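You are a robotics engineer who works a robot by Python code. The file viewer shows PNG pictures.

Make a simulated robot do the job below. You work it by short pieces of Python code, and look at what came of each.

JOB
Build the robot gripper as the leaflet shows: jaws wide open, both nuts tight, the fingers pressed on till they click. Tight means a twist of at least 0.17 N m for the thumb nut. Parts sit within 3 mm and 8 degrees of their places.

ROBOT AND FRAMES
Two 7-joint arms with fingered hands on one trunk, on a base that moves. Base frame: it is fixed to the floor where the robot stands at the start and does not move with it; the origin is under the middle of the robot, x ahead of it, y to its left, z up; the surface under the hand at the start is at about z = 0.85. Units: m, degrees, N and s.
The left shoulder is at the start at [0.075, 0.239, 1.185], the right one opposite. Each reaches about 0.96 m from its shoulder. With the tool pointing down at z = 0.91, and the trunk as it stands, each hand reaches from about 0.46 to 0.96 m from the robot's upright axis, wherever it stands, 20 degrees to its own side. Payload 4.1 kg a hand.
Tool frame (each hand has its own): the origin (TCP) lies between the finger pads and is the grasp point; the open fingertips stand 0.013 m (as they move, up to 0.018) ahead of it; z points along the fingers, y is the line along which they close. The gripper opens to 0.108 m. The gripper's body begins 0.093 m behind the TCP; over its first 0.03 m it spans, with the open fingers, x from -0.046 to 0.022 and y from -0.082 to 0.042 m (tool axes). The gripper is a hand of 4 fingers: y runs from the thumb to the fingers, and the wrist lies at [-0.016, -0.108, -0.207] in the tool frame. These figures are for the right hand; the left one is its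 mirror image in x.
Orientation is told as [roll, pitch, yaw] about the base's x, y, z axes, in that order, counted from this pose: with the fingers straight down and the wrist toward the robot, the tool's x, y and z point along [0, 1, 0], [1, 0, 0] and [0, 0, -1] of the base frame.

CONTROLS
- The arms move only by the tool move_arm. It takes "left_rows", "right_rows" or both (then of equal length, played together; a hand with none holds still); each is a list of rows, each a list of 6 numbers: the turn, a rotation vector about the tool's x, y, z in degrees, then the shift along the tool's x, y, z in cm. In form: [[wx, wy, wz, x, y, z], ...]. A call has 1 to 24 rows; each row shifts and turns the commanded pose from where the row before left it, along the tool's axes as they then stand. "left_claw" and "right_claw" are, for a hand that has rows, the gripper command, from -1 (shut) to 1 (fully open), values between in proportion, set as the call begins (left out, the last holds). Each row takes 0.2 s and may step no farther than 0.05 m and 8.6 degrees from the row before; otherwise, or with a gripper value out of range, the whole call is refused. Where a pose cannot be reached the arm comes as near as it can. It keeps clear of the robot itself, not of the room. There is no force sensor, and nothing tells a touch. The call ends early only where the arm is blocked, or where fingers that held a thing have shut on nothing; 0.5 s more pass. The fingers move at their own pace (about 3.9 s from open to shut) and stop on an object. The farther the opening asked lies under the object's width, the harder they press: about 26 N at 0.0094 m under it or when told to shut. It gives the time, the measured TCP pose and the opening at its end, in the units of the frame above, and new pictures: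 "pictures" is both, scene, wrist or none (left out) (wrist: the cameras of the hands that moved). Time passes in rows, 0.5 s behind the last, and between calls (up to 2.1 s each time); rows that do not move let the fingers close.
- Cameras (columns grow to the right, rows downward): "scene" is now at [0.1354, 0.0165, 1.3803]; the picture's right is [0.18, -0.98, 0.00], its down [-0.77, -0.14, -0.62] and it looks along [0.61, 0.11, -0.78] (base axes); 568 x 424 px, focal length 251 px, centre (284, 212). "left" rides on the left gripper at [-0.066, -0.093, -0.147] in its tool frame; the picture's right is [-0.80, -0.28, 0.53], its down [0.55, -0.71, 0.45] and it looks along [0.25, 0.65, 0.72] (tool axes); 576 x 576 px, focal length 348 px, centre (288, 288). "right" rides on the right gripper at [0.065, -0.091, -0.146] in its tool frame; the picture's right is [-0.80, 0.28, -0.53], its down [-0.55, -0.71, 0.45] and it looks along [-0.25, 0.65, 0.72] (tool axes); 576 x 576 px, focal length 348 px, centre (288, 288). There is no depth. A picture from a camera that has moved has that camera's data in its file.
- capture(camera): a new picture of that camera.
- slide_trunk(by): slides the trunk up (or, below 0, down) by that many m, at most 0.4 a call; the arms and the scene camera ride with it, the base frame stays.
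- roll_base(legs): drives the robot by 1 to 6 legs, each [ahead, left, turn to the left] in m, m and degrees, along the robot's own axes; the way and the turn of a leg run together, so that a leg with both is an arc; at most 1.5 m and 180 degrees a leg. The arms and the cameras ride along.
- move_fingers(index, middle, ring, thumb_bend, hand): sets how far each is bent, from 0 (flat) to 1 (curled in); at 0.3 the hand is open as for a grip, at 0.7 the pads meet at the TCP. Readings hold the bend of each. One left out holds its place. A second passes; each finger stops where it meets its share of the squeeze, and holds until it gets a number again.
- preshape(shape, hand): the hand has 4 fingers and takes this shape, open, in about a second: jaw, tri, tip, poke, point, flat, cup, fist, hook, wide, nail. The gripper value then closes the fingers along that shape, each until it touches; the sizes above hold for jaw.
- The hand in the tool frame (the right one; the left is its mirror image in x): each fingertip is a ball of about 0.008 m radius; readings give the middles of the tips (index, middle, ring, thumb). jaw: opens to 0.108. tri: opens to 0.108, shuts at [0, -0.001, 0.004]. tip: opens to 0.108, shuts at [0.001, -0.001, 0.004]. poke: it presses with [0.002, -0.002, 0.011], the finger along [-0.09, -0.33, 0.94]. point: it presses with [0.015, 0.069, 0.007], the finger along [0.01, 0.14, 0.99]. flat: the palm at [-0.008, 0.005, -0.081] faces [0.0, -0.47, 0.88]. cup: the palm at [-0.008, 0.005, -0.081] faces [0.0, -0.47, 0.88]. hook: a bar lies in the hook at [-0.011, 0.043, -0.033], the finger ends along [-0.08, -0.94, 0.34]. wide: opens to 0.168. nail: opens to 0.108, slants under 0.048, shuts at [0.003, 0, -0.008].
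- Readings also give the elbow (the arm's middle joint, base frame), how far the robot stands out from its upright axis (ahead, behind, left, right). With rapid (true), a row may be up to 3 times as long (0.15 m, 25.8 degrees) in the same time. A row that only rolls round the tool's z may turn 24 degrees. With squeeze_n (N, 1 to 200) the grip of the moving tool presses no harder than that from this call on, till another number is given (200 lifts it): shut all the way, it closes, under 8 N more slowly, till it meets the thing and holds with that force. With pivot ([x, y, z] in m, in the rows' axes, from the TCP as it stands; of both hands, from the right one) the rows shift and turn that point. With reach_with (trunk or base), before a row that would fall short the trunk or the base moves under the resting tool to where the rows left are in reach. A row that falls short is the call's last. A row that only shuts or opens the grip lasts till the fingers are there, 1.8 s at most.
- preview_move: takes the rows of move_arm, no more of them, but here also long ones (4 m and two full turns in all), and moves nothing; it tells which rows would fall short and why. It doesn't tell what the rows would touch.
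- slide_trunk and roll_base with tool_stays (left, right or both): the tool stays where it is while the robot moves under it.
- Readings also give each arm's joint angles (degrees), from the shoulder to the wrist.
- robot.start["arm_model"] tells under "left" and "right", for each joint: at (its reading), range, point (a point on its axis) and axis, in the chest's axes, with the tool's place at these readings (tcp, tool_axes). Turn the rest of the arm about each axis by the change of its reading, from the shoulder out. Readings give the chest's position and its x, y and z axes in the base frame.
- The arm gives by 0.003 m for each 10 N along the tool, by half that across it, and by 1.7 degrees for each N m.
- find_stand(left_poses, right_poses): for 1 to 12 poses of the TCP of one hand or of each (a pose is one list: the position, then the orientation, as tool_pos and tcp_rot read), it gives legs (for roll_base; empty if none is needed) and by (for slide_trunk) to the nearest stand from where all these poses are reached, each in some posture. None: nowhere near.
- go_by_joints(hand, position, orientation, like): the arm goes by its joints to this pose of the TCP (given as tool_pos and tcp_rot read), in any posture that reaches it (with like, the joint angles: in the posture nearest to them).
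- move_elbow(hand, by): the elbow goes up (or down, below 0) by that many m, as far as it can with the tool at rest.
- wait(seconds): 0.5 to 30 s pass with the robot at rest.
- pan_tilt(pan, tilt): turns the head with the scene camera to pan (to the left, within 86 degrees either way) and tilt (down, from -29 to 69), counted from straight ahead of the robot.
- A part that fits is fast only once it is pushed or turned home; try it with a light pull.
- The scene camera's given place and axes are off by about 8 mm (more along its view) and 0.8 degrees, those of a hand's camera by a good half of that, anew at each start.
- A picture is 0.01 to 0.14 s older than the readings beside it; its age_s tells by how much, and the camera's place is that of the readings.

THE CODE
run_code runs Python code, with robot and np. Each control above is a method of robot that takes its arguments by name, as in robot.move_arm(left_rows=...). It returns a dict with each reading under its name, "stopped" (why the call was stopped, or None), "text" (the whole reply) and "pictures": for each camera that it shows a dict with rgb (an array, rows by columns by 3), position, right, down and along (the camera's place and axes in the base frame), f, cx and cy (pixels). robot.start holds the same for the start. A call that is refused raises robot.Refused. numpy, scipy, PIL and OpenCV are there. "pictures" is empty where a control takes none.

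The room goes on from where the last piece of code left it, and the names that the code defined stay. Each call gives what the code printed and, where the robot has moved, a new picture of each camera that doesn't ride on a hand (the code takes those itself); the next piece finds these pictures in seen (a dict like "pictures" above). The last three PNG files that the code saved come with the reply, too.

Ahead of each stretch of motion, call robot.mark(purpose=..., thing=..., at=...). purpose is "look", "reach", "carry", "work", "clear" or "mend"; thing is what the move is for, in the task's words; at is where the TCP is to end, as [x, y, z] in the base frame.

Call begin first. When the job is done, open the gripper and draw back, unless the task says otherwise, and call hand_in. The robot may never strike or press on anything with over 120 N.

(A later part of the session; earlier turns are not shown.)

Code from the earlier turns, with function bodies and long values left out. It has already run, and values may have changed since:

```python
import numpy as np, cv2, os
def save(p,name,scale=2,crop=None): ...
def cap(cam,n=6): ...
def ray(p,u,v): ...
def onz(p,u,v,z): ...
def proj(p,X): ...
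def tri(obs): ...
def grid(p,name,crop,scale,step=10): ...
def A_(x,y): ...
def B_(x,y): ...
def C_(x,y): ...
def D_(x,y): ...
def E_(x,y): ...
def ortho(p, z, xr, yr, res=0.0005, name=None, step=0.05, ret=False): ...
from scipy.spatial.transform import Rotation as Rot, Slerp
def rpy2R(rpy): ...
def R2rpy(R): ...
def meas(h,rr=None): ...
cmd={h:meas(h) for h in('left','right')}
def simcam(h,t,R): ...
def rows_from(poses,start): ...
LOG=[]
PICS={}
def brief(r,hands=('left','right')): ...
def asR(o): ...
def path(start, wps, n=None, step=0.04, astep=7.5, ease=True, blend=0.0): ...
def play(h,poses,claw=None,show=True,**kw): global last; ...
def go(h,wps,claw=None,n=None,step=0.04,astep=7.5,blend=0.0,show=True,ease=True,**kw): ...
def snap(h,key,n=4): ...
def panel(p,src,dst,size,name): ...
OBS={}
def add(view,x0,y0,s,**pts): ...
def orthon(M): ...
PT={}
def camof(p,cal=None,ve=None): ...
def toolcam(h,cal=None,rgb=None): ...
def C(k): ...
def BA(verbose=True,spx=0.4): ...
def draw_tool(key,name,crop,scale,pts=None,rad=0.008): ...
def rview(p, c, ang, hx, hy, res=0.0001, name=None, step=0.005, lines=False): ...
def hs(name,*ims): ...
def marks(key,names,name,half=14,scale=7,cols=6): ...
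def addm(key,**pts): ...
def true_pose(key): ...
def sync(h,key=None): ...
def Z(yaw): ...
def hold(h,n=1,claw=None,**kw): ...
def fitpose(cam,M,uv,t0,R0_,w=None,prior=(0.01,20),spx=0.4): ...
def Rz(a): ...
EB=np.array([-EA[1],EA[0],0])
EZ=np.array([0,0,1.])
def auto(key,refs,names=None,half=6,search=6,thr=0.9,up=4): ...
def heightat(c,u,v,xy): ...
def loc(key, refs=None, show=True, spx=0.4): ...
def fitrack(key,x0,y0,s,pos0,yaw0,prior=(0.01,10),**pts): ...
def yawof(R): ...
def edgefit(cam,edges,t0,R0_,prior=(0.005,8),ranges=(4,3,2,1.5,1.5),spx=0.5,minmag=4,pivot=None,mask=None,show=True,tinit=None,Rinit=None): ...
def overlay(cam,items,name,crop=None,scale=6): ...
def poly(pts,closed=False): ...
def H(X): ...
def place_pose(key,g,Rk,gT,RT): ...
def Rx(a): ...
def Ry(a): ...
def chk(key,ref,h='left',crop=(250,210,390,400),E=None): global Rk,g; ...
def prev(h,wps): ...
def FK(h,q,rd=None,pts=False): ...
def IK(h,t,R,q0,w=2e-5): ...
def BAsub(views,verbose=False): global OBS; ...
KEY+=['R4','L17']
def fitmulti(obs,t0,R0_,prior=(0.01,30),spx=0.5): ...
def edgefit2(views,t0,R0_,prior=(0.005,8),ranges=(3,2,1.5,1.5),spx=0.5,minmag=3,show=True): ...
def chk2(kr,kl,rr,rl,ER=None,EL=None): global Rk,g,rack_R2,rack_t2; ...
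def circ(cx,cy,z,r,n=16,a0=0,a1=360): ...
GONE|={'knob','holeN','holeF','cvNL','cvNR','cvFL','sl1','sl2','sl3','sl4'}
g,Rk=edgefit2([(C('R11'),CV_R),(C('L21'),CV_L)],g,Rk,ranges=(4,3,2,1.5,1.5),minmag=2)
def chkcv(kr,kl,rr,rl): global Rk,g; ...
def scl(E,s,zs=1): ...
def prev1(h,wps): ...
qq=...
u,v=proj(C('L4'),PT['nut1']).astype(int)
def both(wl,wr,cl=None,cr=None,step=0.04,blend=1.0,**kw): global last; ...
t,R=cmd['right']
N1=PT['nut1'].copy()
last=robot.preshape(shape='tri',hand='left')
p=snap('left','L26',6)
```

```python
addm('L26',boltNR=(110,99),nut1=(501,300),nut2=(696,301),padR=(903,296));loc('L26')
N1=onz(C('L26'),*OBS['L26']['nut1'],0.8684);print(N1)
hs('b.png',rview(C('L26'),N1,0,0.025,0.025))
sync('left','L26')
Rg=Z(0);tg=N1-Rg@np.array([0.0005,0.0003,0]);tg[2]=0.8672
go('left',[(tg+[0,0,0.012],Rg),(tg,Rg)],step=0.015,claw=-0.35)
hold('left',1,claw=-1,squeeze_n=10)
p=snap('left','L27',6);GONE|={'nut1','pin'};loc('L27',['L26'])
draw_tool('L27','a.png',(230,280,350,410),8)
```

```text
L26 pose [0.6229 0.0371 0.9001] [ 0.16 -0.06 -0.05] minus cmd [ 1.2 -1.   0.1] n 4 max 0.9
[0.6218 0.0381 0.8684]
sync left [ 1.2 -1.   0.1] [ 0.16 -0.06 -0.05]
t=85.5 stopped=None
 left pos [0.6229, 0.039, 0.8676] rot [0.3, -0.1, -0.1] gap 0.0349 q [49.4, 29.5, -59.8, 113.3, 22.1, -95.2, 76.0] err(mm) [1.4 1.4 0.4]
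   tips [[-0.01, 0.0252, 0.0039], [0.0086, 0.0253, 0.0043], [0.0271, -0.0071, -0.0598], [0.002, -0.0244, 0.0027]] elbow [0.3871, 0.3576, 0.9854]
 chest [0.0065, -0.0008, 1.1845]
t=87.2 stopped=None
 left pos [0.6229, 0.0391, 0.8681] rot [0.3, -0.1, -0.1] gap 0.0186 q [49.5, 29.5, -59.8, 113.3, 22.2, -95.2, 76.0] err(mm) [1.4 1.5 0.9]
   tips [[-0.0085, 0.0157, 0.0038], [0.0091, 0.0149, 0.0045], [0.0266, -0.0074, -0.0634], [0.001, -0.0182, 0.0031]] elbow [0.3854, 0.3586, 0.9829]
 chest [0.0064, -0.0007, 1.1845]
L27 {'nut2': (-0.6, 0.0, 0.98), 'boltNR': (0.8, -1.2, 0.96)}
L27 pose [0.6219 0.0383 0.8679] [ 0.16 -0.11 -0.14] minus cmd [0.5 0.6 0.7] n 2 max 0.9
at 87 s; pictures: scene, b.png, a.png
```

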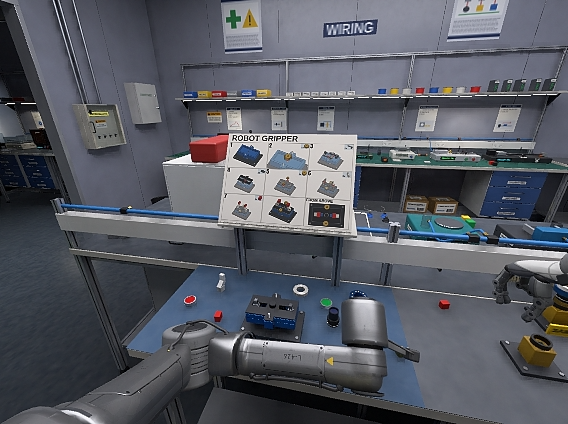

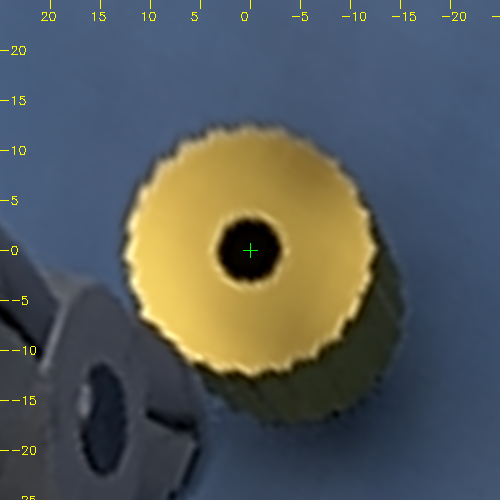

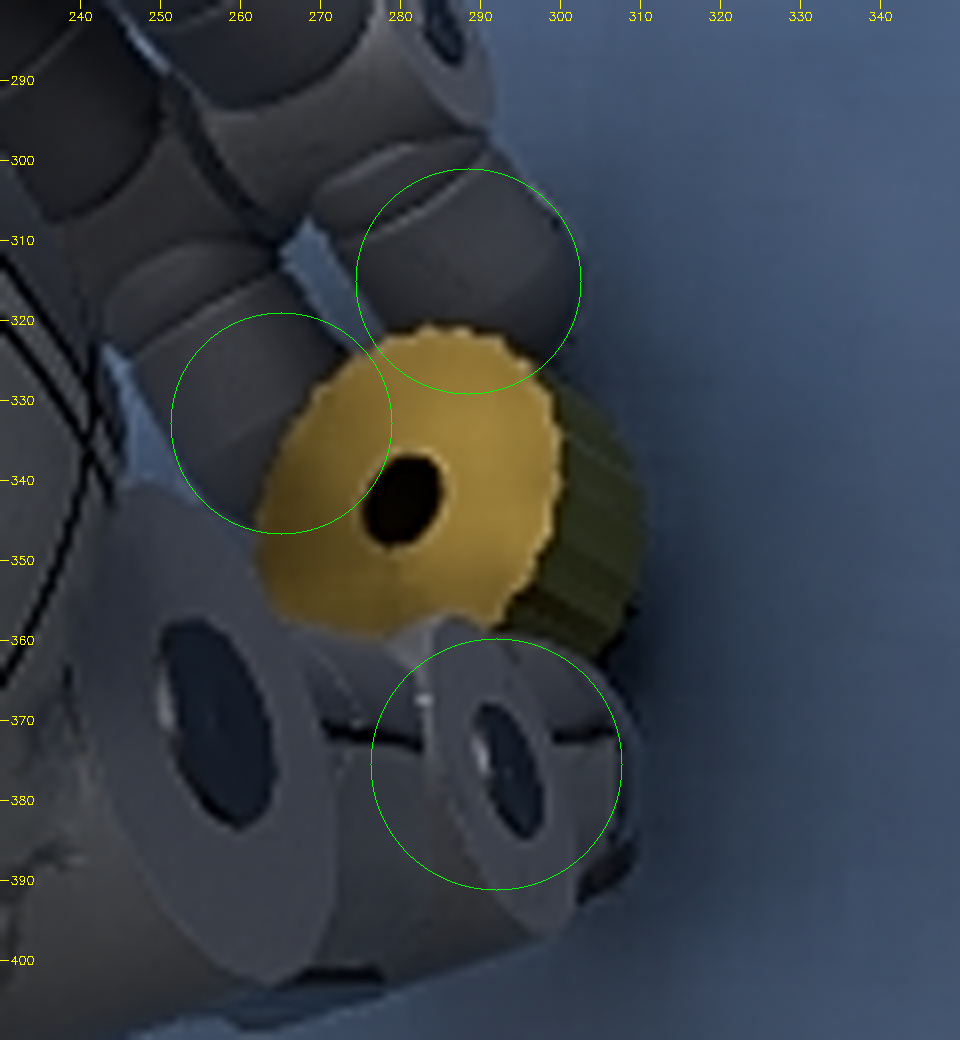

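```python
from scipy.ndimage import label
def hole(key,guess=None,r=11):
    im=PICS[key]['rgb'].astype(float);u0,v0=(280.3,342.5) if guess is None else guess
    x0,y0=int(u0-r),int(v0-r);sub=cv2.resize(im[y0:y0+2*r+1,x0:x0+2*r+1,0],None,fx=6,fy=6,interpolation=cv2.INTER_CUBIC)
    th=(np.percentile(sub,5)+np.percentile(sub,60))/2;L,n=label(sub<th)
    best=None
    for i in range(1,n+1):
        ys,xs=np.nonzero(L==i)
        if len(xs)<36*15 or xs.min()==0 or ys.min()==0 or xs.max()==sub.shape[1]-1 or ys.max()==sub.shape[0]-1: continue
        c=np.array([x0+(xs.mean()+0.5)/6,y0+(ys.mean()+0.5)/6])
        if best is None or len(xs)>best[1]: best=(c,len(xs))
    return best[0] if best else None
t,R=true_pose('L27');uv=hole('L27');nut_t=R.T@(onz(C('L27'),*uv,0.8684)-t);print(uv,nut_t)
S=PT['studN'].copy()
Rp=Z(30);tp=S-Rp@nut_t;tp[2]=0.958
prev1('left',[(tp,Rp),(tp-0.02*EZ,Rp),(tp-0.025*EZ,Z(-40)),(tp-0.025*EZ,Z(-115)),(tp-0.025*EZ,Z(-40)),(tp-0.025*EZ,Z(30))])
robot.mark(purpose='carry',thing='first thumb nut onto the near stud',at=[float(tp[0]),float(tp[1]),0.94])
t0=cmd['left'][0]
go('left',[(t0+[0,0,0.02],Rg),(t0+[-0.003,0.025,0.085],Z(2)),(tp+[0.004,-0.04,0.012],Z(27)),(tp,Rp)],step=0.03,blend=1.0)
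p=snap('left','L28',6);loc('L28',['L0','L10','L5','R11','R4'])
print(hole('L28'))
save(p,'a.png',2);marks('L28',[k for k in PT if k not in GONE],'b.png');grid(p,'c.png',(240,300,340,400),10)
```

```text
[280.2321 342.722 ] [-0.0002  0.     -0.0005]
every row is in reach
t=90.8 stopped=None
 left pos [0.5904, 0.2907, 0.957] rot [-0.3, -0.2, 29.9] gap 0.0185 q [47.7, 63.7, -51.0, 131.5, 40.0, -101.7, 97.3] err(mm) [-1.1  1.5 -1. ]
   tips [[-0.0107, 0.0165, 0.0043], [0.0104, 0.0137, 0.0034], [0.0269, -0.0042, -0.0715], [0.001, -0.0182, 0.0031]] elbow [0.3078, 0.5375, 1.1039]
 chest [0.0055, 0.0003, 1.1849]
L28 {'boltNR': (2.2, 1.0, 0.92), 'red': (0.5, 0.8, 0.95), 'padLc': (0.7, 0.9, 0.93)}
L28 pose [0.5906 0.2896 0.9564] [-0.32 -0.09 29.85] minus cmd [-0.9  0.4 -1.6] n 3 max 0.7
[280.2389 342.8158]
at 91 s; pictures: scene, a.png, b.png, c.png
```

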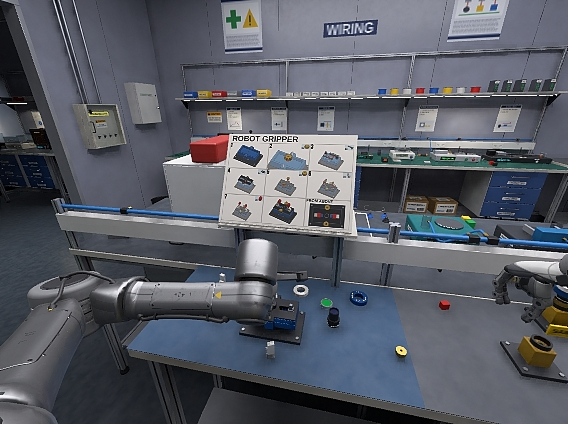

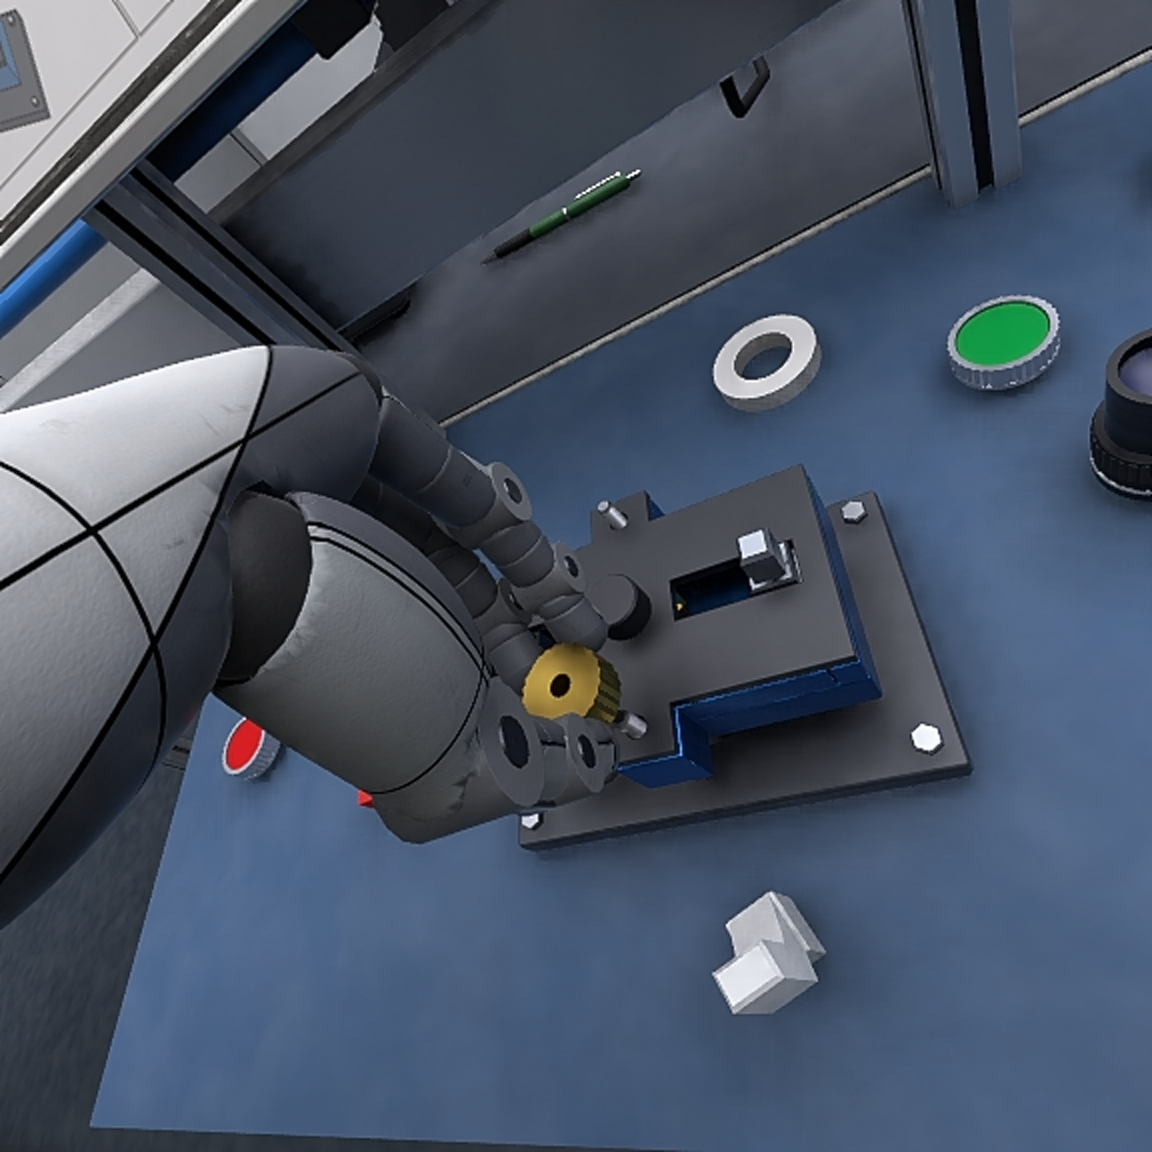

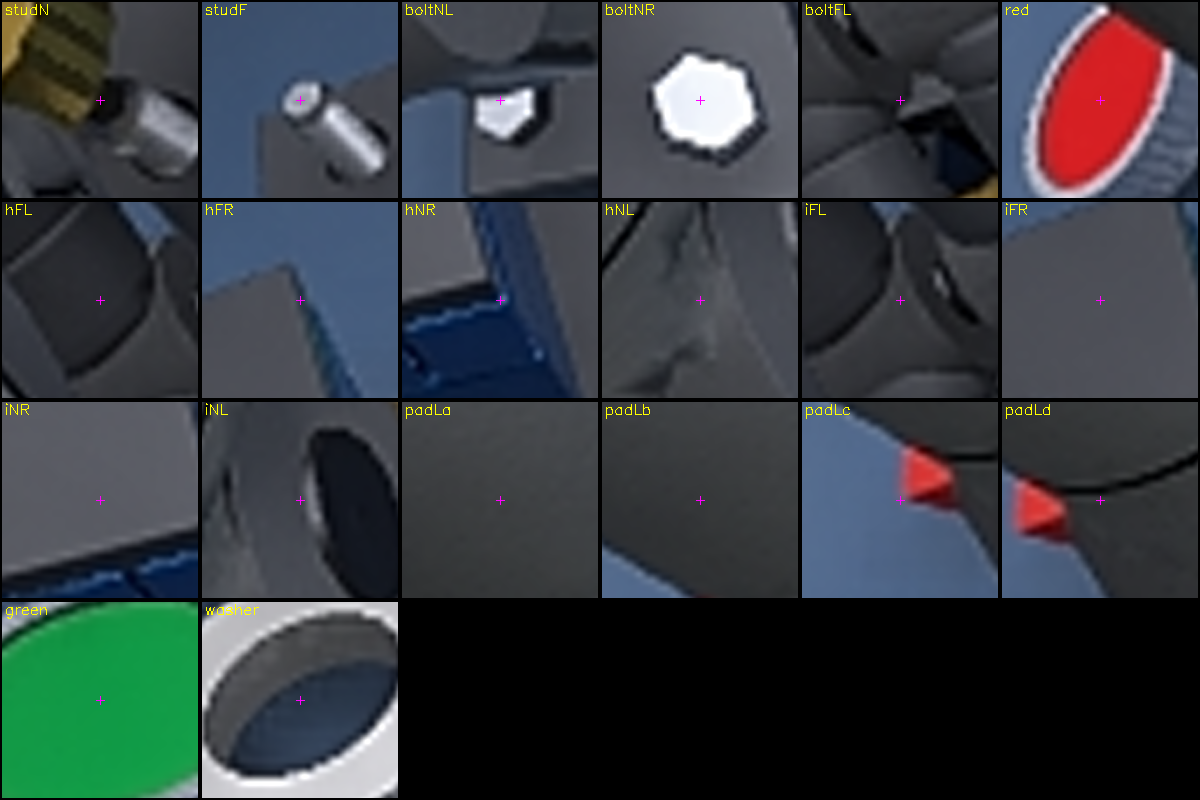

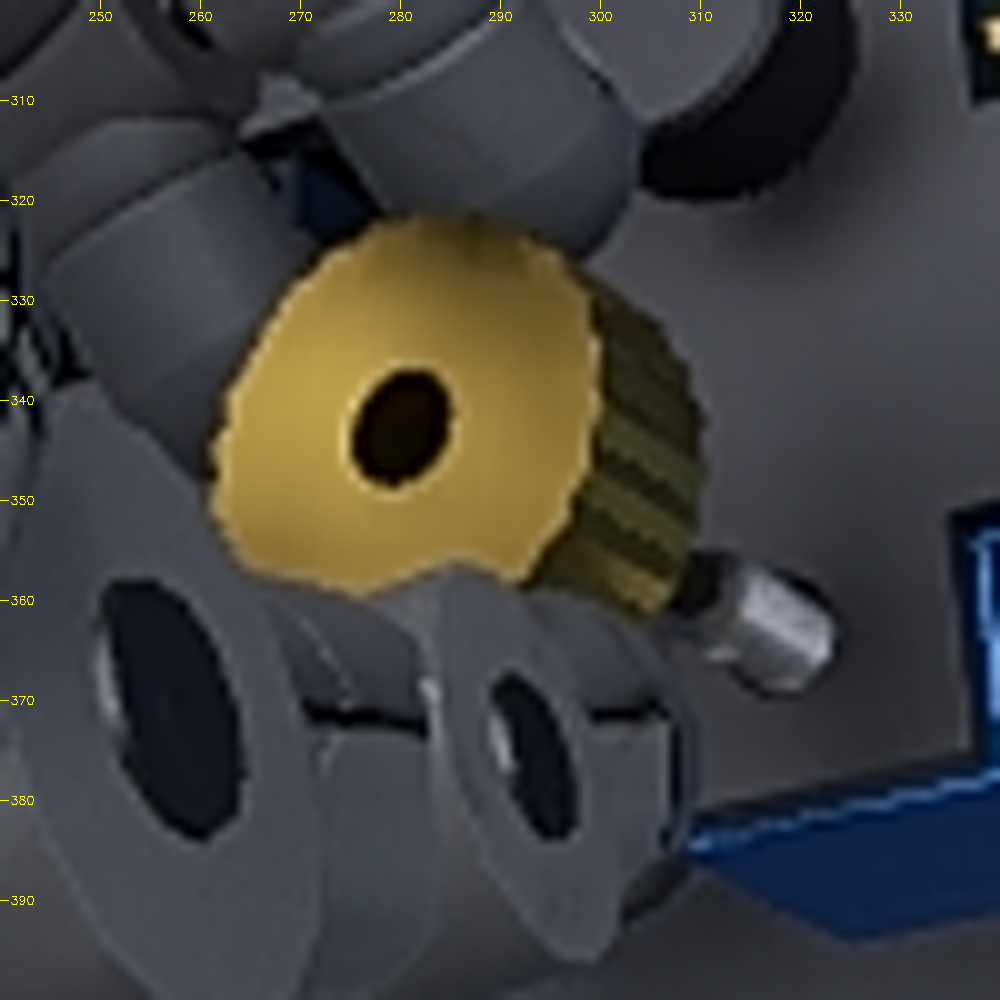

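```python
OBS['L28']={}
addm('L28',studF=(302,99),boltNR=(703,102));add('L28',0,0,2,washer=(764,355.7),green=(1003.5,332.5),boltFR=(853,509.5))
add('R4',0,0,2,boltFR=(521.5,917))
PT['boltFR'],e=tri([(C('R4'),*OBS['R4']['boltFR']),(C('L28'),*OBS['L28']['boltFR'])]);print(PT['boltFR'],e,PT['boltNR']+PT['boltFL']-PT['boltNL'])
KEY.append('L28');BAsub(KEY,['studN','studF','pin','boltFR']);HC=PT['pin'].copy();S=PT['studN'].copy()
GONE|={'hFL','hFR','hNL','hNR','iFL','iFR','iNL','iNR'}
def newpt(key,name,u,v,z): OBS[key][name]=(u,v);PT[name]=onz(C(key),u,v,z);print(name,PT[name],H(PT[name]))
newpt('L28','cNR',856/2,655.5/2,0.9140);newpt('L28','cFR',801/2,464.5/2,0.9140);newpt('L28','pR',751.5/2,542/2,0.9310)
t,R=true_pose('L28');print('nut-stud',(t+R@nut_t-S)*1000)
sync('left','L28')
Rp=Z(30);tp=S-Rp@nut_t+(0.0178+0.002)*EZ
go('left',[(tp,Rp)],step=0.005)
def chknut(key,refs):
    snap('left',key,4);t,R=loc(key,refs);uv=hole(key)
    if uv is not None:
        X=heightat(C(key),*uv,S);print('hole px',uv.round(2),'nut(top) by hand - stud',((t+R@nut_t-S)*1000).round(1),' top z by ray %.4f'%X[2],'side miss',((X-S)[:2]*1000).round(1))
    grid(PICS[key],'c.png',(230,290,350,410),8)
chknut('L29',['L28'])
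```

```text
[0.6902 0.2338 0.8671] [array([-0.2,  0.1]), array([-0.2, -0.1])] [0.691  0.2346 0.8653]
cost 117.77460961829063 354
left [ 2.2955  6.0267 -2.3229] [-0.2562  0.309  -0.0381] sd [0.4 0.5 0.6] [0.06 0.06 0.06]
right [ -2.9571  -0.3444 -11.2793] [0.0762 0.2003 0.3049] sd [0.5 0.5 0.7] [0.11 0.09 0.08]
scene [ 0. -0. -0.] [-0.  0. -0.] sd [5.4 5.4 5.4] [0.63 0.63 0.63]
L0 [-0.1 -0.   0. ] [0.04 0.04 0.02] rms 0.33 [('iNL', 0.9)]
L1 [-0.6  0.2 -0.2] [0.02 0.11 0.07] rms 0.27 []
L2 [-0.  1.  0.] [-0.05 -0.03  0.01] rms 0.42 [('holeN', 1.0), ('holeF', 1.7)]
L3 [ 0.1 -0.  -0.3] [-0.09  0.04  0.01] rms 0.49 [('holeN', 1.2)]
L5 [ 0.7 -0.5  0.3] [ 0.04 -0.01  0.03] rms 0.23 []
L9 [-0.1 -0.9 -1.2] [ 0.07  0.04 -0.22] rms 0.29 []
L10 [ 0.5 -0.3  0.7] [ 0.03 -0.08 -0.14] rms 0.33 [('red', 1.0)]
L12 [-0.2  0.7  0.2] [ 0.05 -0.02  0.02] rms 0.23 []
L16 [-0.4 -0.2  0.4] [-0.07  0.08  0.04] rms 0.38 []
R0 [ 0.2 -0.1  0. ] [ 0.01 -0.02 -0.07] rms 0.31 []
R1 [-0.3  0.1 -0.1] [-0.    0.05  0.04] rms 0.36 []
R2 [ 0.2 -0.   0. ] [-0.01 -0.02  0.03] rms 0.17 []
R4 [ 0.  -0.3  0.1] [ 0.   -0.   -0.01] rms 0.29 []
L17 [-0.3 -0.3  0.2] [-0.07 -0.03  0.06] rms 0.33 []
L28 [ 0.2  0.6 -0.1] [0.05 0.   0.08] rms 0.26 []
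pin [0.6308 0.2976 0.9086] [0.3 0.3 0.7]
studN [0.5917 0.2888 0.9267] [0.3 0.3 0.7]
studF [0.6697 0.3065 0.9264] [0.4 0.4 0.7]
boltFR [0.6908 0.2342 0.8659] [0.9 0.6 1.7]
cNR [0.612 0.224 0.914] [-34.6 -67.6   5.4]
cFR [0.6799 0.2398 0.914 ] [ 35.  -67.3   5.4]
pR [0.6425 0.2488 0.931 ] [  0.6 -50.2  22.4]
nut-stud [-1.2246  0.5128 30.1838]
sync left [-1.1  0.3 -1.6] [-0.33 -0.07 29.98]
t=92.1 stopped=None
 left pos [0.592, 0.2908, 0.9474] rot [0.3, 0.1, 29.9] gap 0.0184 q [47.3, 63.0, -52.0, 130.7, 38.7, -101.4, 97.1] err(mm) [0.4 1.8 1.4]
   tips [[-0.0092, 0.0154, 0.0051], [0.0104, 0.0137, 0.0034], [0.0269, -0.0042, -0.0715], [0.001, -0.0182, 0.0031]] elbow [0.3078, 0.5377, 1.0963]
 chest [0.0055, 0.0003, 1.1849]
L29 {'studF': (-0.5, -0.2, 0.95), 'boltNR': (-0.3, 0.3, 0.97), 'washer': (1.1, -0.7, 0.94), 'boltFR': (-0.1, -0.1, 0.97), 'cNR': (-0.6, 0.2, 0.93), 'cFR': (-0.3, -0.0, 0.97), 'pR': (-0.5, 0.1, 0.97)}
L29 pose [0.592  0.2892 0.9465] [ 0.14 -0.06 29.89] minus cmd [0.4 0.2 0.5] n 7 max 1.7
hole px [280.52 342.69] nut(top) by hand - stud [ 0.4  0.2 20.3]  top z by ray 0.9475 side miss [ 0.4 -0.2]
at 92 s; pictures: scene, c.png
```

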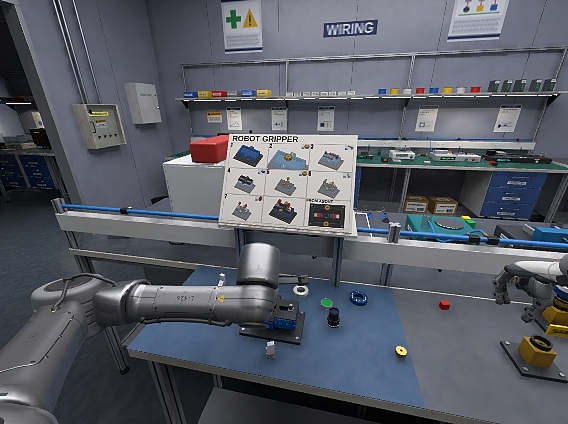

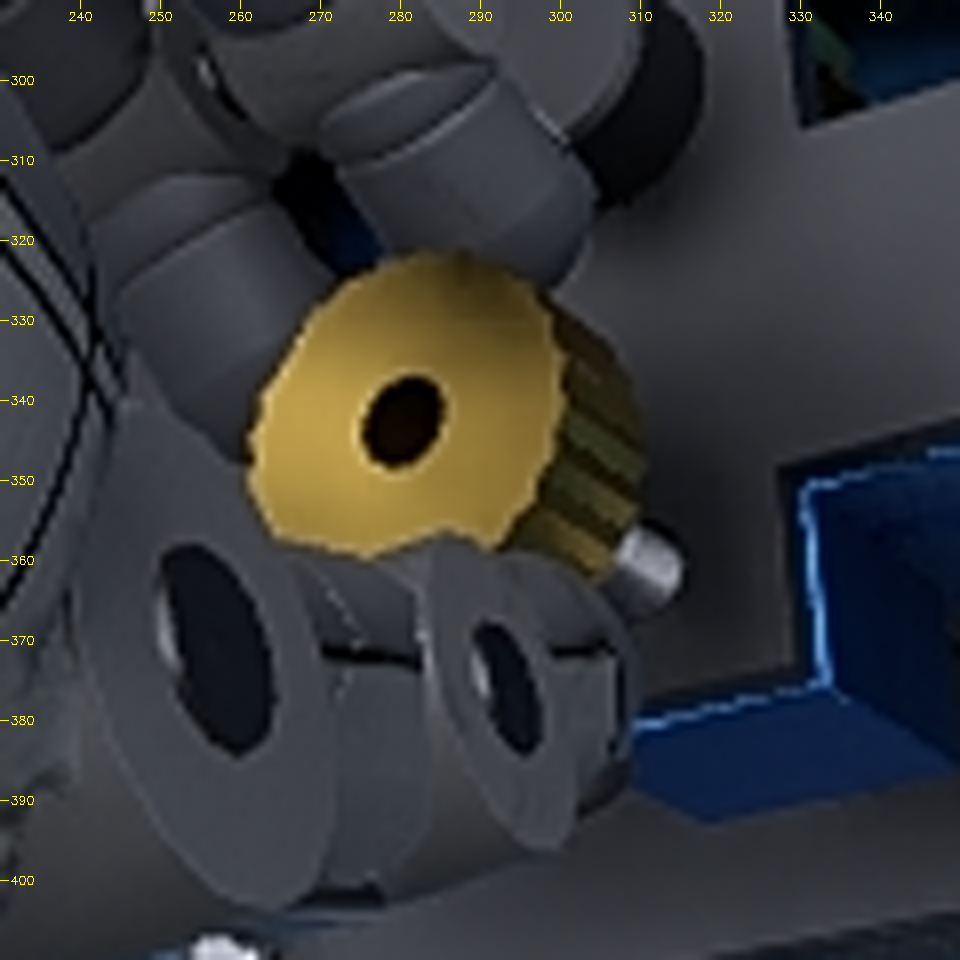

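```python
t,R=cmd['left']
go('left',[(t+[-0.0003,-0.0002,-0.0065],R)],step=0.0025,ease=False)
chknut('L30',['L28'])
```

```text
t=93.2 stopped=None
 left pos [0.5902, 0.2894, 0.9398] rot [0.3, 0.1, 29.9] gap 0.0184 q [46.7, 62.8, -52.4, 130.4, 37.8, -101.0, 97.1] err(mm) [-1.1  0.6  0.3]
   tips [[-0.0092, 0.0154, 0.0051], [0.0104, 0.0137, 0.0034], [0.0269, -0.0042, -0.0715], [0.001, -0.0182, 0.0031]] elbow [0.3062, 0.536, 1.0897]
 chest [0.0054, 0.0003, 1.1849]
L30 {'studF': (-0.4, 0.7, 0.94), 'boltNR': (-0.5, 1.3, 0.97), 'washer': (0.5, 0.9, 0.93), 'boltFR': (-0.0, 0.9, 0.96), 'cNR': (-0.6, 1.5, 0.95), 'cFR': (-0.5, 1.0, 0.95), 'pR': (-0.5, 1.2, 0.98)}
L30 pose [0.5918 0.2894 0.9397] [ 0.13 -0.03 29.86] minus cmd [0.5 0.6 0.2] n 7 max 0.9
hole px [280.52 342.76] nut(top) by hand - stud [ 0.2  0.4 13.5]  top z by ray 0.9407 side miss [ 0.2 -0.1]
at 93 s; pictures: scene, c.png
```

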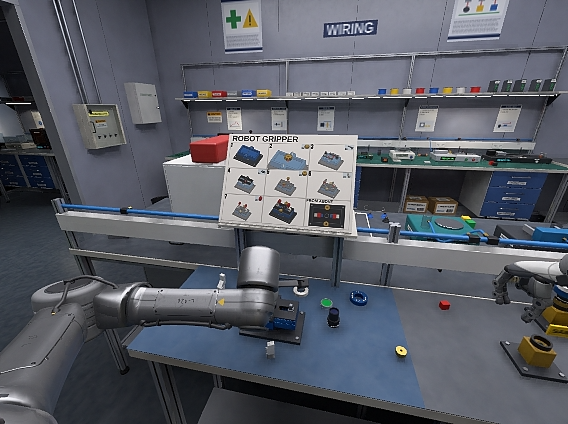

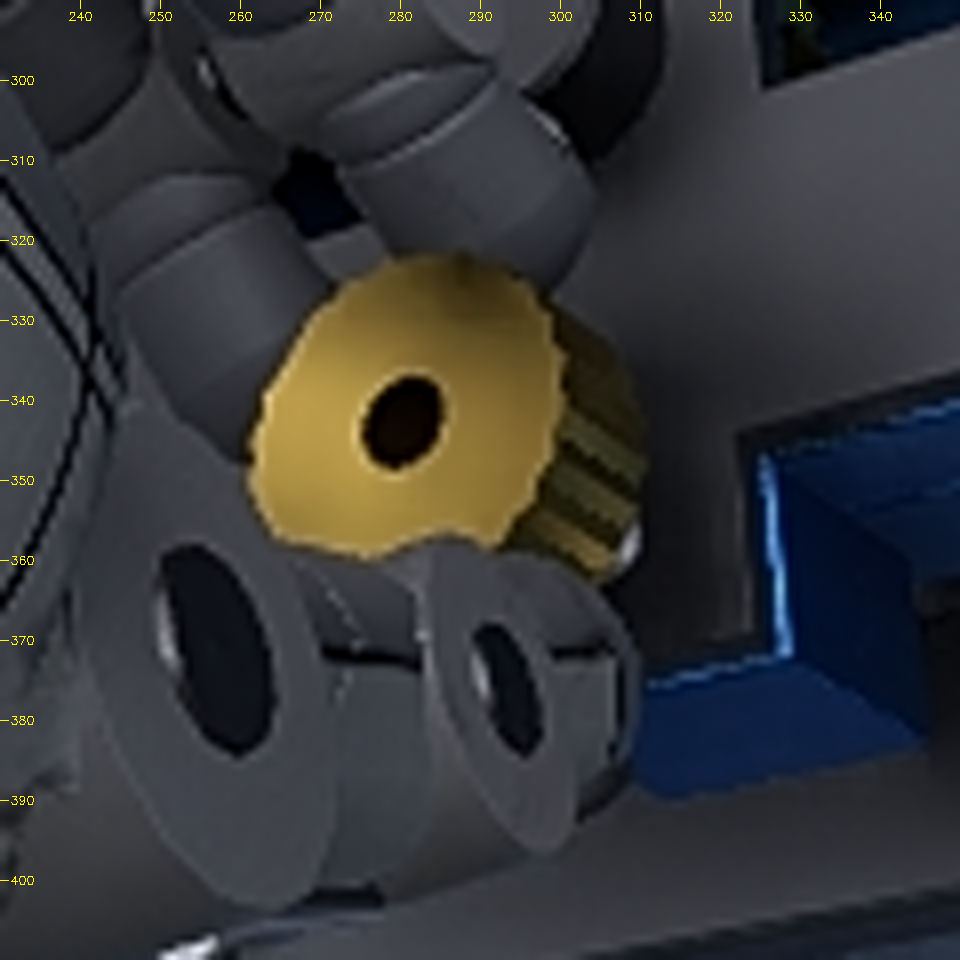

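```python
t,R=cmd['left']
go('left',[(t+[-0.0001,-0.0003,-0.0045],R)],step=0.0025,ease=False)
chknut('L31',['L28'])
```

```text
t=94.1 stopped=None
 left pos [0.5921, 0.2894, 0.9367] rot [0.1, -0.1, 30.0] gap 0.0190 q [46.4, 62.5, -52.7, 130.2, 37.2, -100.8, 97.2] err(mm) [0.9 0.9 1.7]
   tips [[-0.0092, 0.0154, 0.0051], [0.0104, 0.0137, 0.0034], [0.0269, -0.0042, -0.0715], [0.001, -0.0182, 0.0031]] elbow [0.3068, 0.5372, 1.0891]
 chest [0.0051, 0.0003, 1.185]
L31 {'boltNR': (-1.9, 0.3, 0.96), 'washer': (-0.8, 1.2, 0.94), 'boltFR': (-1.5, 0.8, 0.96), 'cNR': (-2.2, 0.7, 0.92), 'cFR': (-1.7, 0.7, 0.97), 'pR': (-1.8, 0.7, 0.97)}
L31 pose [0.5917 0.2888 0.9363] [ 0.14 -0.05 29.95] minus cmd [0.5 0.3 1.3] n 6 max 0.5
hole px [279.88 343.16] nut(top) by hand - stud [ 0.1 -0.2 10.1]  top z by ray 0.9370 side miss [ 0. -0.]
at 94 s; pictures: scene, c.png
```

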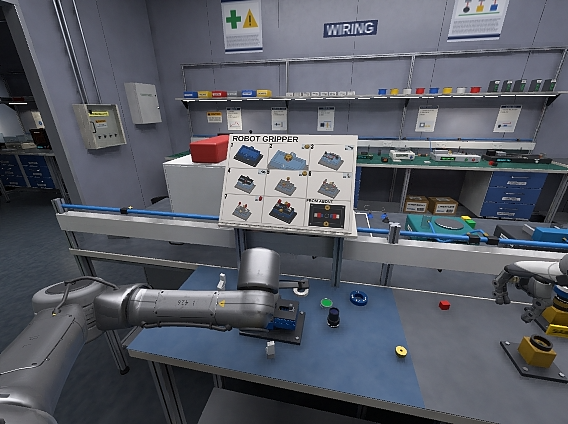

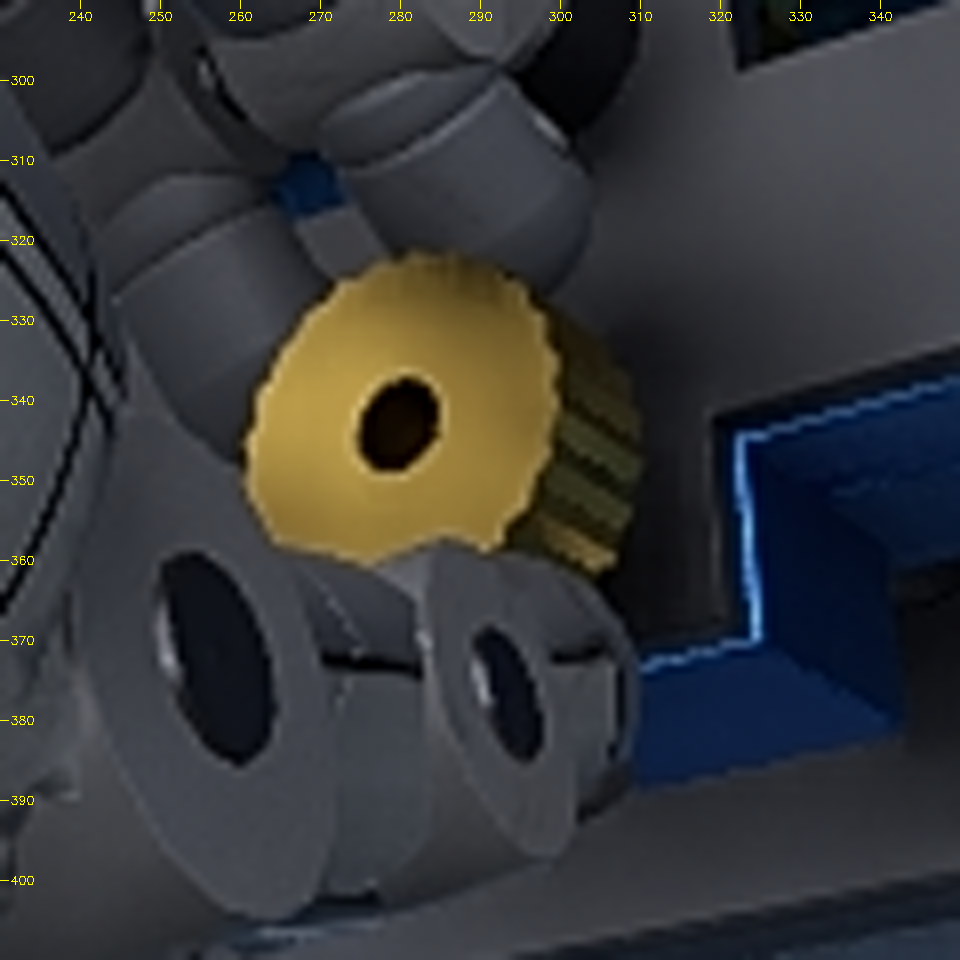

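```python
robot.mark(purpose='work',thing='screw down the first thumb nut',at=[float(S[0]),float(S[1]),0.932])
t,R=cmd['left']
go('left',[(t-0.0005*EZ,Z(-42)),(t-0.001*EZ,Z(-114))],astep=8)
chknut('L32',['L12','L15','L5','R4'])
save(PICS['L32'],'a.png',2);marks('L32',[k for k in PT if k not in GONE],'b.png')
```

```text
t=98.4 stopped=None
 left pos [0.5917, 0.2891, 0.9357] rot [0.1, 0.0, -114.1] gap 0.0190 q [57.9, 64.4, -48.7, 94.9, 118.5, -85.9, -73.9] err(mm) [0.5 0.6 1.7]
   tips [[-0.0092, 0.0154, 0.0051], [0.0088, 0.0141, 0.0035], [0.0269, -0.0042, -0.0715], [0.001, -0.0182, 0.0031]] elbow [0.3357, 0.5278, 1.1508]
 chest [0.0058, 0.0001, 1.1851]
L32 {'boltNL': (-1.7, -1.0, 0.95)}
L32 pose [0.5918 0.2883 0.9356] [   0.04    0.05 -114.16] minus cmd [ 0.6 -0.2  1.6] n 1 max 0.2
hole px [279.61 342.96] nut(top) by hand - stud [-0.2 -0.5  9.4]  top z by ray 0.9372 side miss [-0.1 -0. ]
at 98 s; pictures: scene, c.png, a.png, b.png
```

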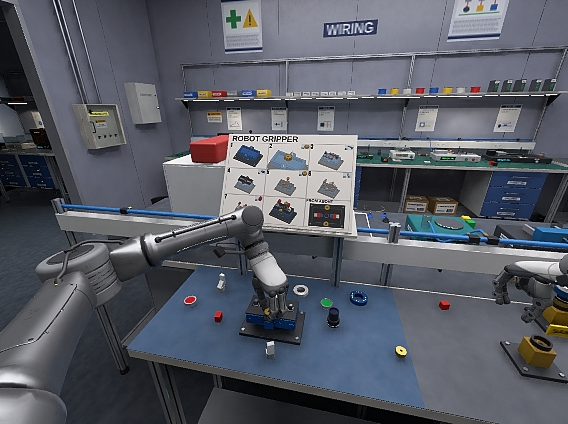

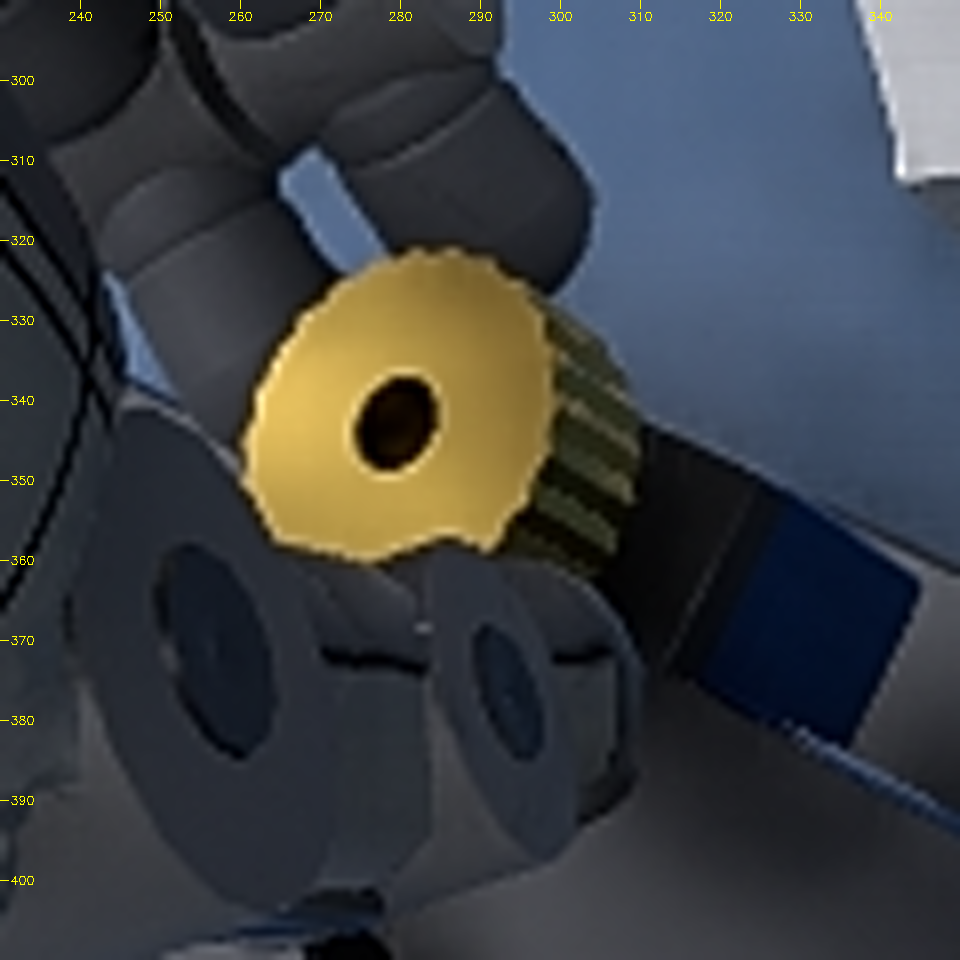

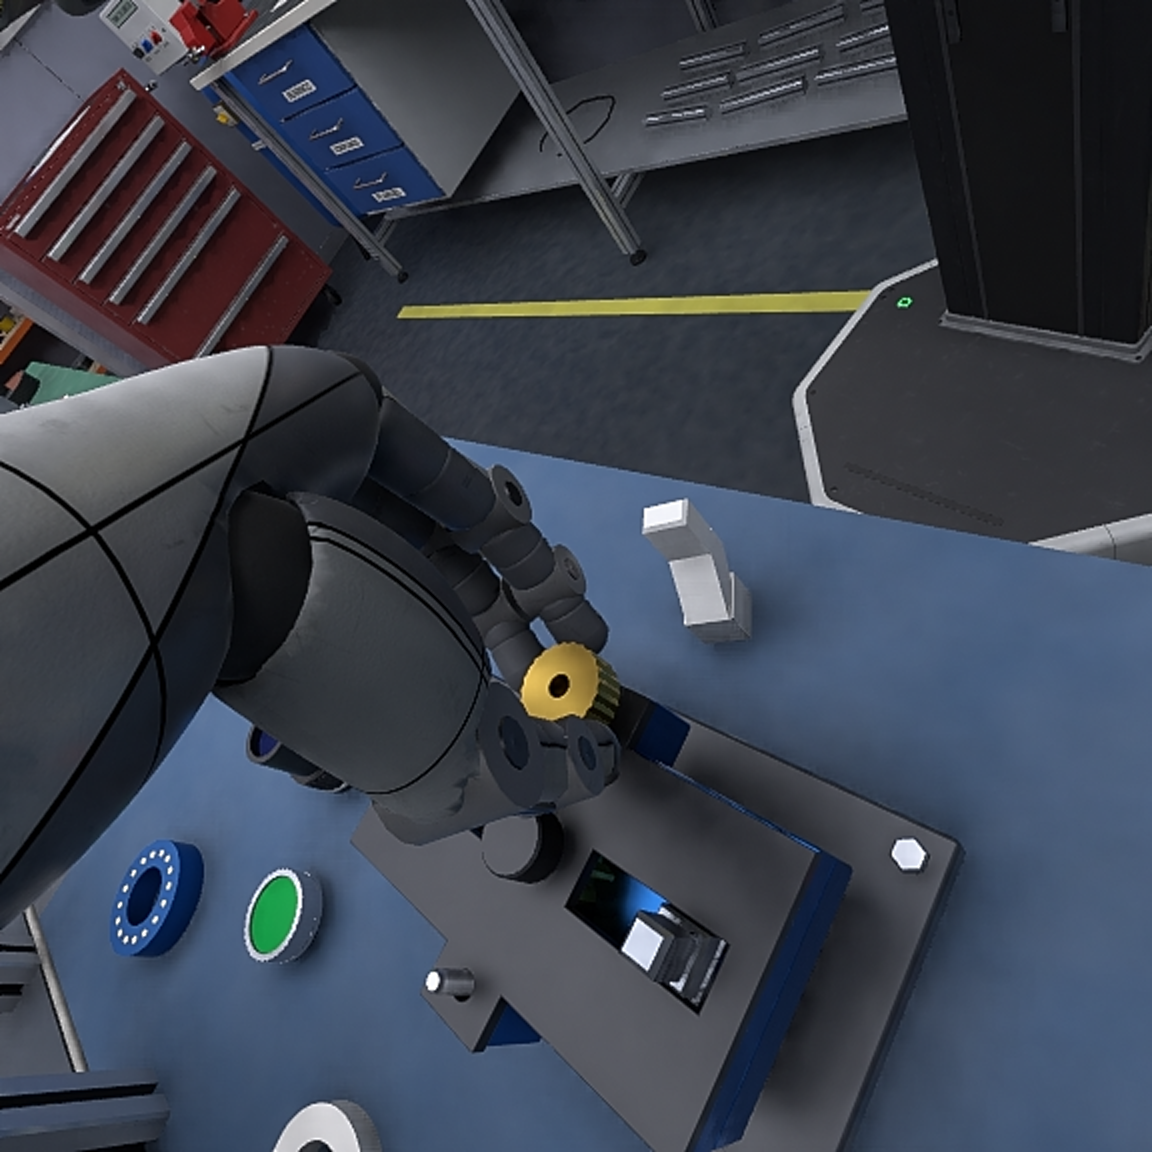

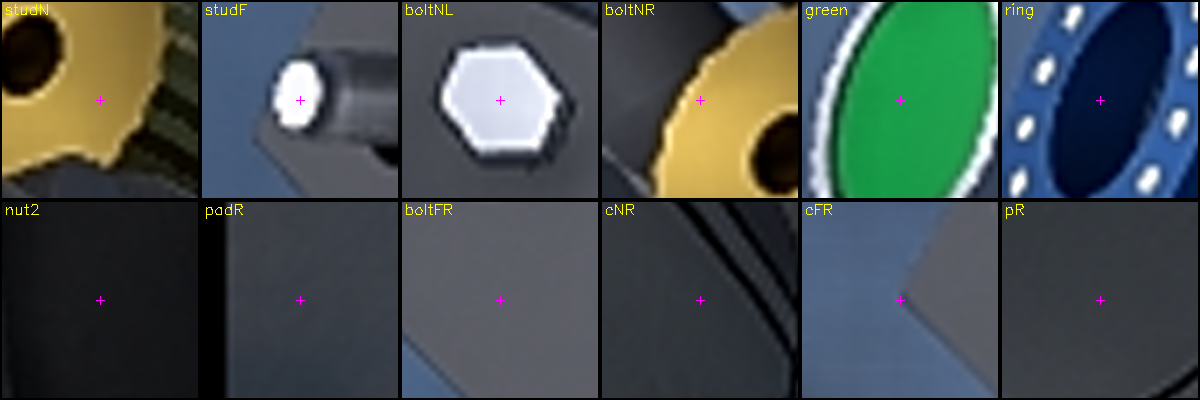

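```python
addm('L32',studF=(298,94),boltNL=(500,99),green=(911,104),ring=(1110,101),cFR=(903,297));loc('L32')
newpt('L32','cNL',815/2,851/2,0.9140);newpt('L32','pL',642.5/2,941/2,0.9310);newpt('L32','slA',566/2,906/2,0.9140)
X,e=tri([(C('L32'),664.5/2,516/2),(C('L28'),747/2,977/2),(C('L12'),180+976/4,160+178/4)]);print('finger R top',X,e)
PT['fingR']=X;OBS['L32']['fingR']=(664.5/2,516/2);OBS['L28']['fingR']=(747/2,977/2)
def rows_from(poses,start):
    t0,R0_=start; rows=[]
    for t,R in poses:
        w=Rot.from_matrix(R0_.T@R).as_rotvec(degrees=True); d=R0_.T@(t-t0)*100
        rows.append([float(round(x,6))+0.0 for x in np.r_[w,d]]); t0,R0_=t,R
    return rows
def roll(h,y1,rate,claw=None,pre=[],post=[],**kw):
    t,R=pre[-1] if pre else cmd[h];y0=R2rpy(R)[2];n=int(np.ceil(abs(y1-y0)/rate))+1
    w=np.ones(n);w[0]=w[-1]=0.5;ys=y0+(y1-y0)*np.cumsum(w)/w.sum()
    return play(h,list(pre)+[(t,Z(y)) for y in ys]+list(post),claw,**kw)
def short(r): print('t %.1f'%r['time_s'],r['stopped'],'z err %.1f'%((r['left_tool_pos'][2]-cmd['left'][0][2])*1000),r['left_tcp_rot'],'gap',r['left_finger_gap'],[r['left_fingertips'][i] for i in(0,1,3)],r['left_joint angles'])
def regrip(ya,zg,sq=10,lift=0.002):
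    t,R=cmd['left'];tb=np.r_[t[:2],zg]
    short(play('left',[(tb,R)]*2,claw=-0.36,show=False))
    short(roll('left',ya,20,pre=[(tb+lift*EZ,R)] if lift else [],post=[(tb,Z(ya))] if lift else [],show=False))
    short(hold('left',1,claw=-1,squeeze_n=sq,show=False))
def stroke(yb,press=0.001,rate=14):
    t,R=cmd['left'];short(roll('left',yb,rate,pre=[(t-press*EZ,R)],show=False))
regrip(32,0.9355,lift=0)
chknut('L33',['L28'])
stroke(-116)
chknut('L34',['L32'])
hs('a.png',*[cv2.resize(PICS[k]['rgb'][300:390,240:340],None,fx=7,fy=7,interpolation=cv2.INTER_CUBIC) for k in('L33','L34')])
```

```text
L32 pose [0.5919 0.2884 0.9359] [   0.12   -0.01 -114.16] minus cmd [ 0.7 -0.1  1.9] n 5 max 1.1
cNL [0.583  0.3563 0.914 ] [-33.6  67.8   5.4]
pL [0.6203 0.3445 0.931 ] [ 0.2 48.1 22.4]
slA [0.6353 0.3162 0.914 ] [ 8.5 17.1  5.4]
finger R top [0.5302 0.2536 0.9058] [array([-0.4, -0.7]), array([ 0.1, -0.1]), array([0. , 0.8])]
t 99.3 None z err 0.2 [-0.1, 0.1, -113.9] gap 0.0254 [[-0.0102, 0.0177, 0.004], [0.0083, 0.0183, 0.0031], [0.001, -0.0227, 0.0018]] [57.9, 64.5, -48.7, 95.0, 118.4, -85.9, -73.6]
t 101.8 None z err 1.1 [-0.2, -0.1, 32.4] gap 0.0335 [[-0.0109, 0.0237, 0.0037], [0.0089, 0.0247, 0.0038], [0.0021, -0.0261, 0.0025]] [48.5, 63.4, -55.4, 130.4, 38.3, -100.9, 101.2]
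t 103.3 None z err 1.1 [0.2, 0.0, 32.0] gap 0.0165 [[-0.0093, 0.0159, 0.0049], [0.0097, 0.0162, 0.0041], [-0.0006, -0.0168, 0.0035]] [48.6, 63.3, -55.5, 130.3, 38.3, -101.2, 100.9]
L33 {'boltNR': (0.3, 1.4, 0.96), 'washer': (1.9, -0.2, 0.93), 'boltFR': (0.3, 0.7, 0.96), 'cFR': (-0.9, 0.1, 0.96), 'pR': (-0.3, 1.0, 0.98)}
dropped ['washer']
L33 pose [0.5906 0.2874 0.9361] [ 0.16 -0.14 32.09] minus cmd [-0.6 -1.1  0.6] n 4 max 1.0
hole px [277.84 341.76] nut(top) by hand - stud [-1.  -1.6  9.9]  top z by ray 0.9367 side miss [-0.3  0.2]
t 106.4 None z err 0.7 [0.0, -0.2, -115.7] gap 0.0174 [[-0.0105, 0.0162, 0.0041], [0.0097, 0.0162, 0.0041], [-0.0006, -0.0168, 0.0035]] [59.8, 65.0, -51.5, 94.1, 120.3, -85.6, -76.2]
L34 {'boltNL': (2.4, -1.6, 0.98), 'studF': (3.3, -1.2, 0.97), 'ring': (3.0, -1.9, 0.97), 'cFR': (2.7, 0.0, 0.95), 'pL': (3.4, -1.7, 0.93), 'slA': (3.6, -0.8, 1.0), 'fingR': (2.5, -0.7, 0.99)}
L34 pose [0.5917 0.2901 0.9352] [   0.1    -0.16 -115.67] minus cmd [0.5 1.6 0.7] n 7 max 1.2
hole px [277.08 341.19] nut(top) by hand - stud [-0.2  1.3  9. ]  top z by ray 0.9372 side miss [0. 0.]
at 106 s; pictures: scene, c.png, a.png
```

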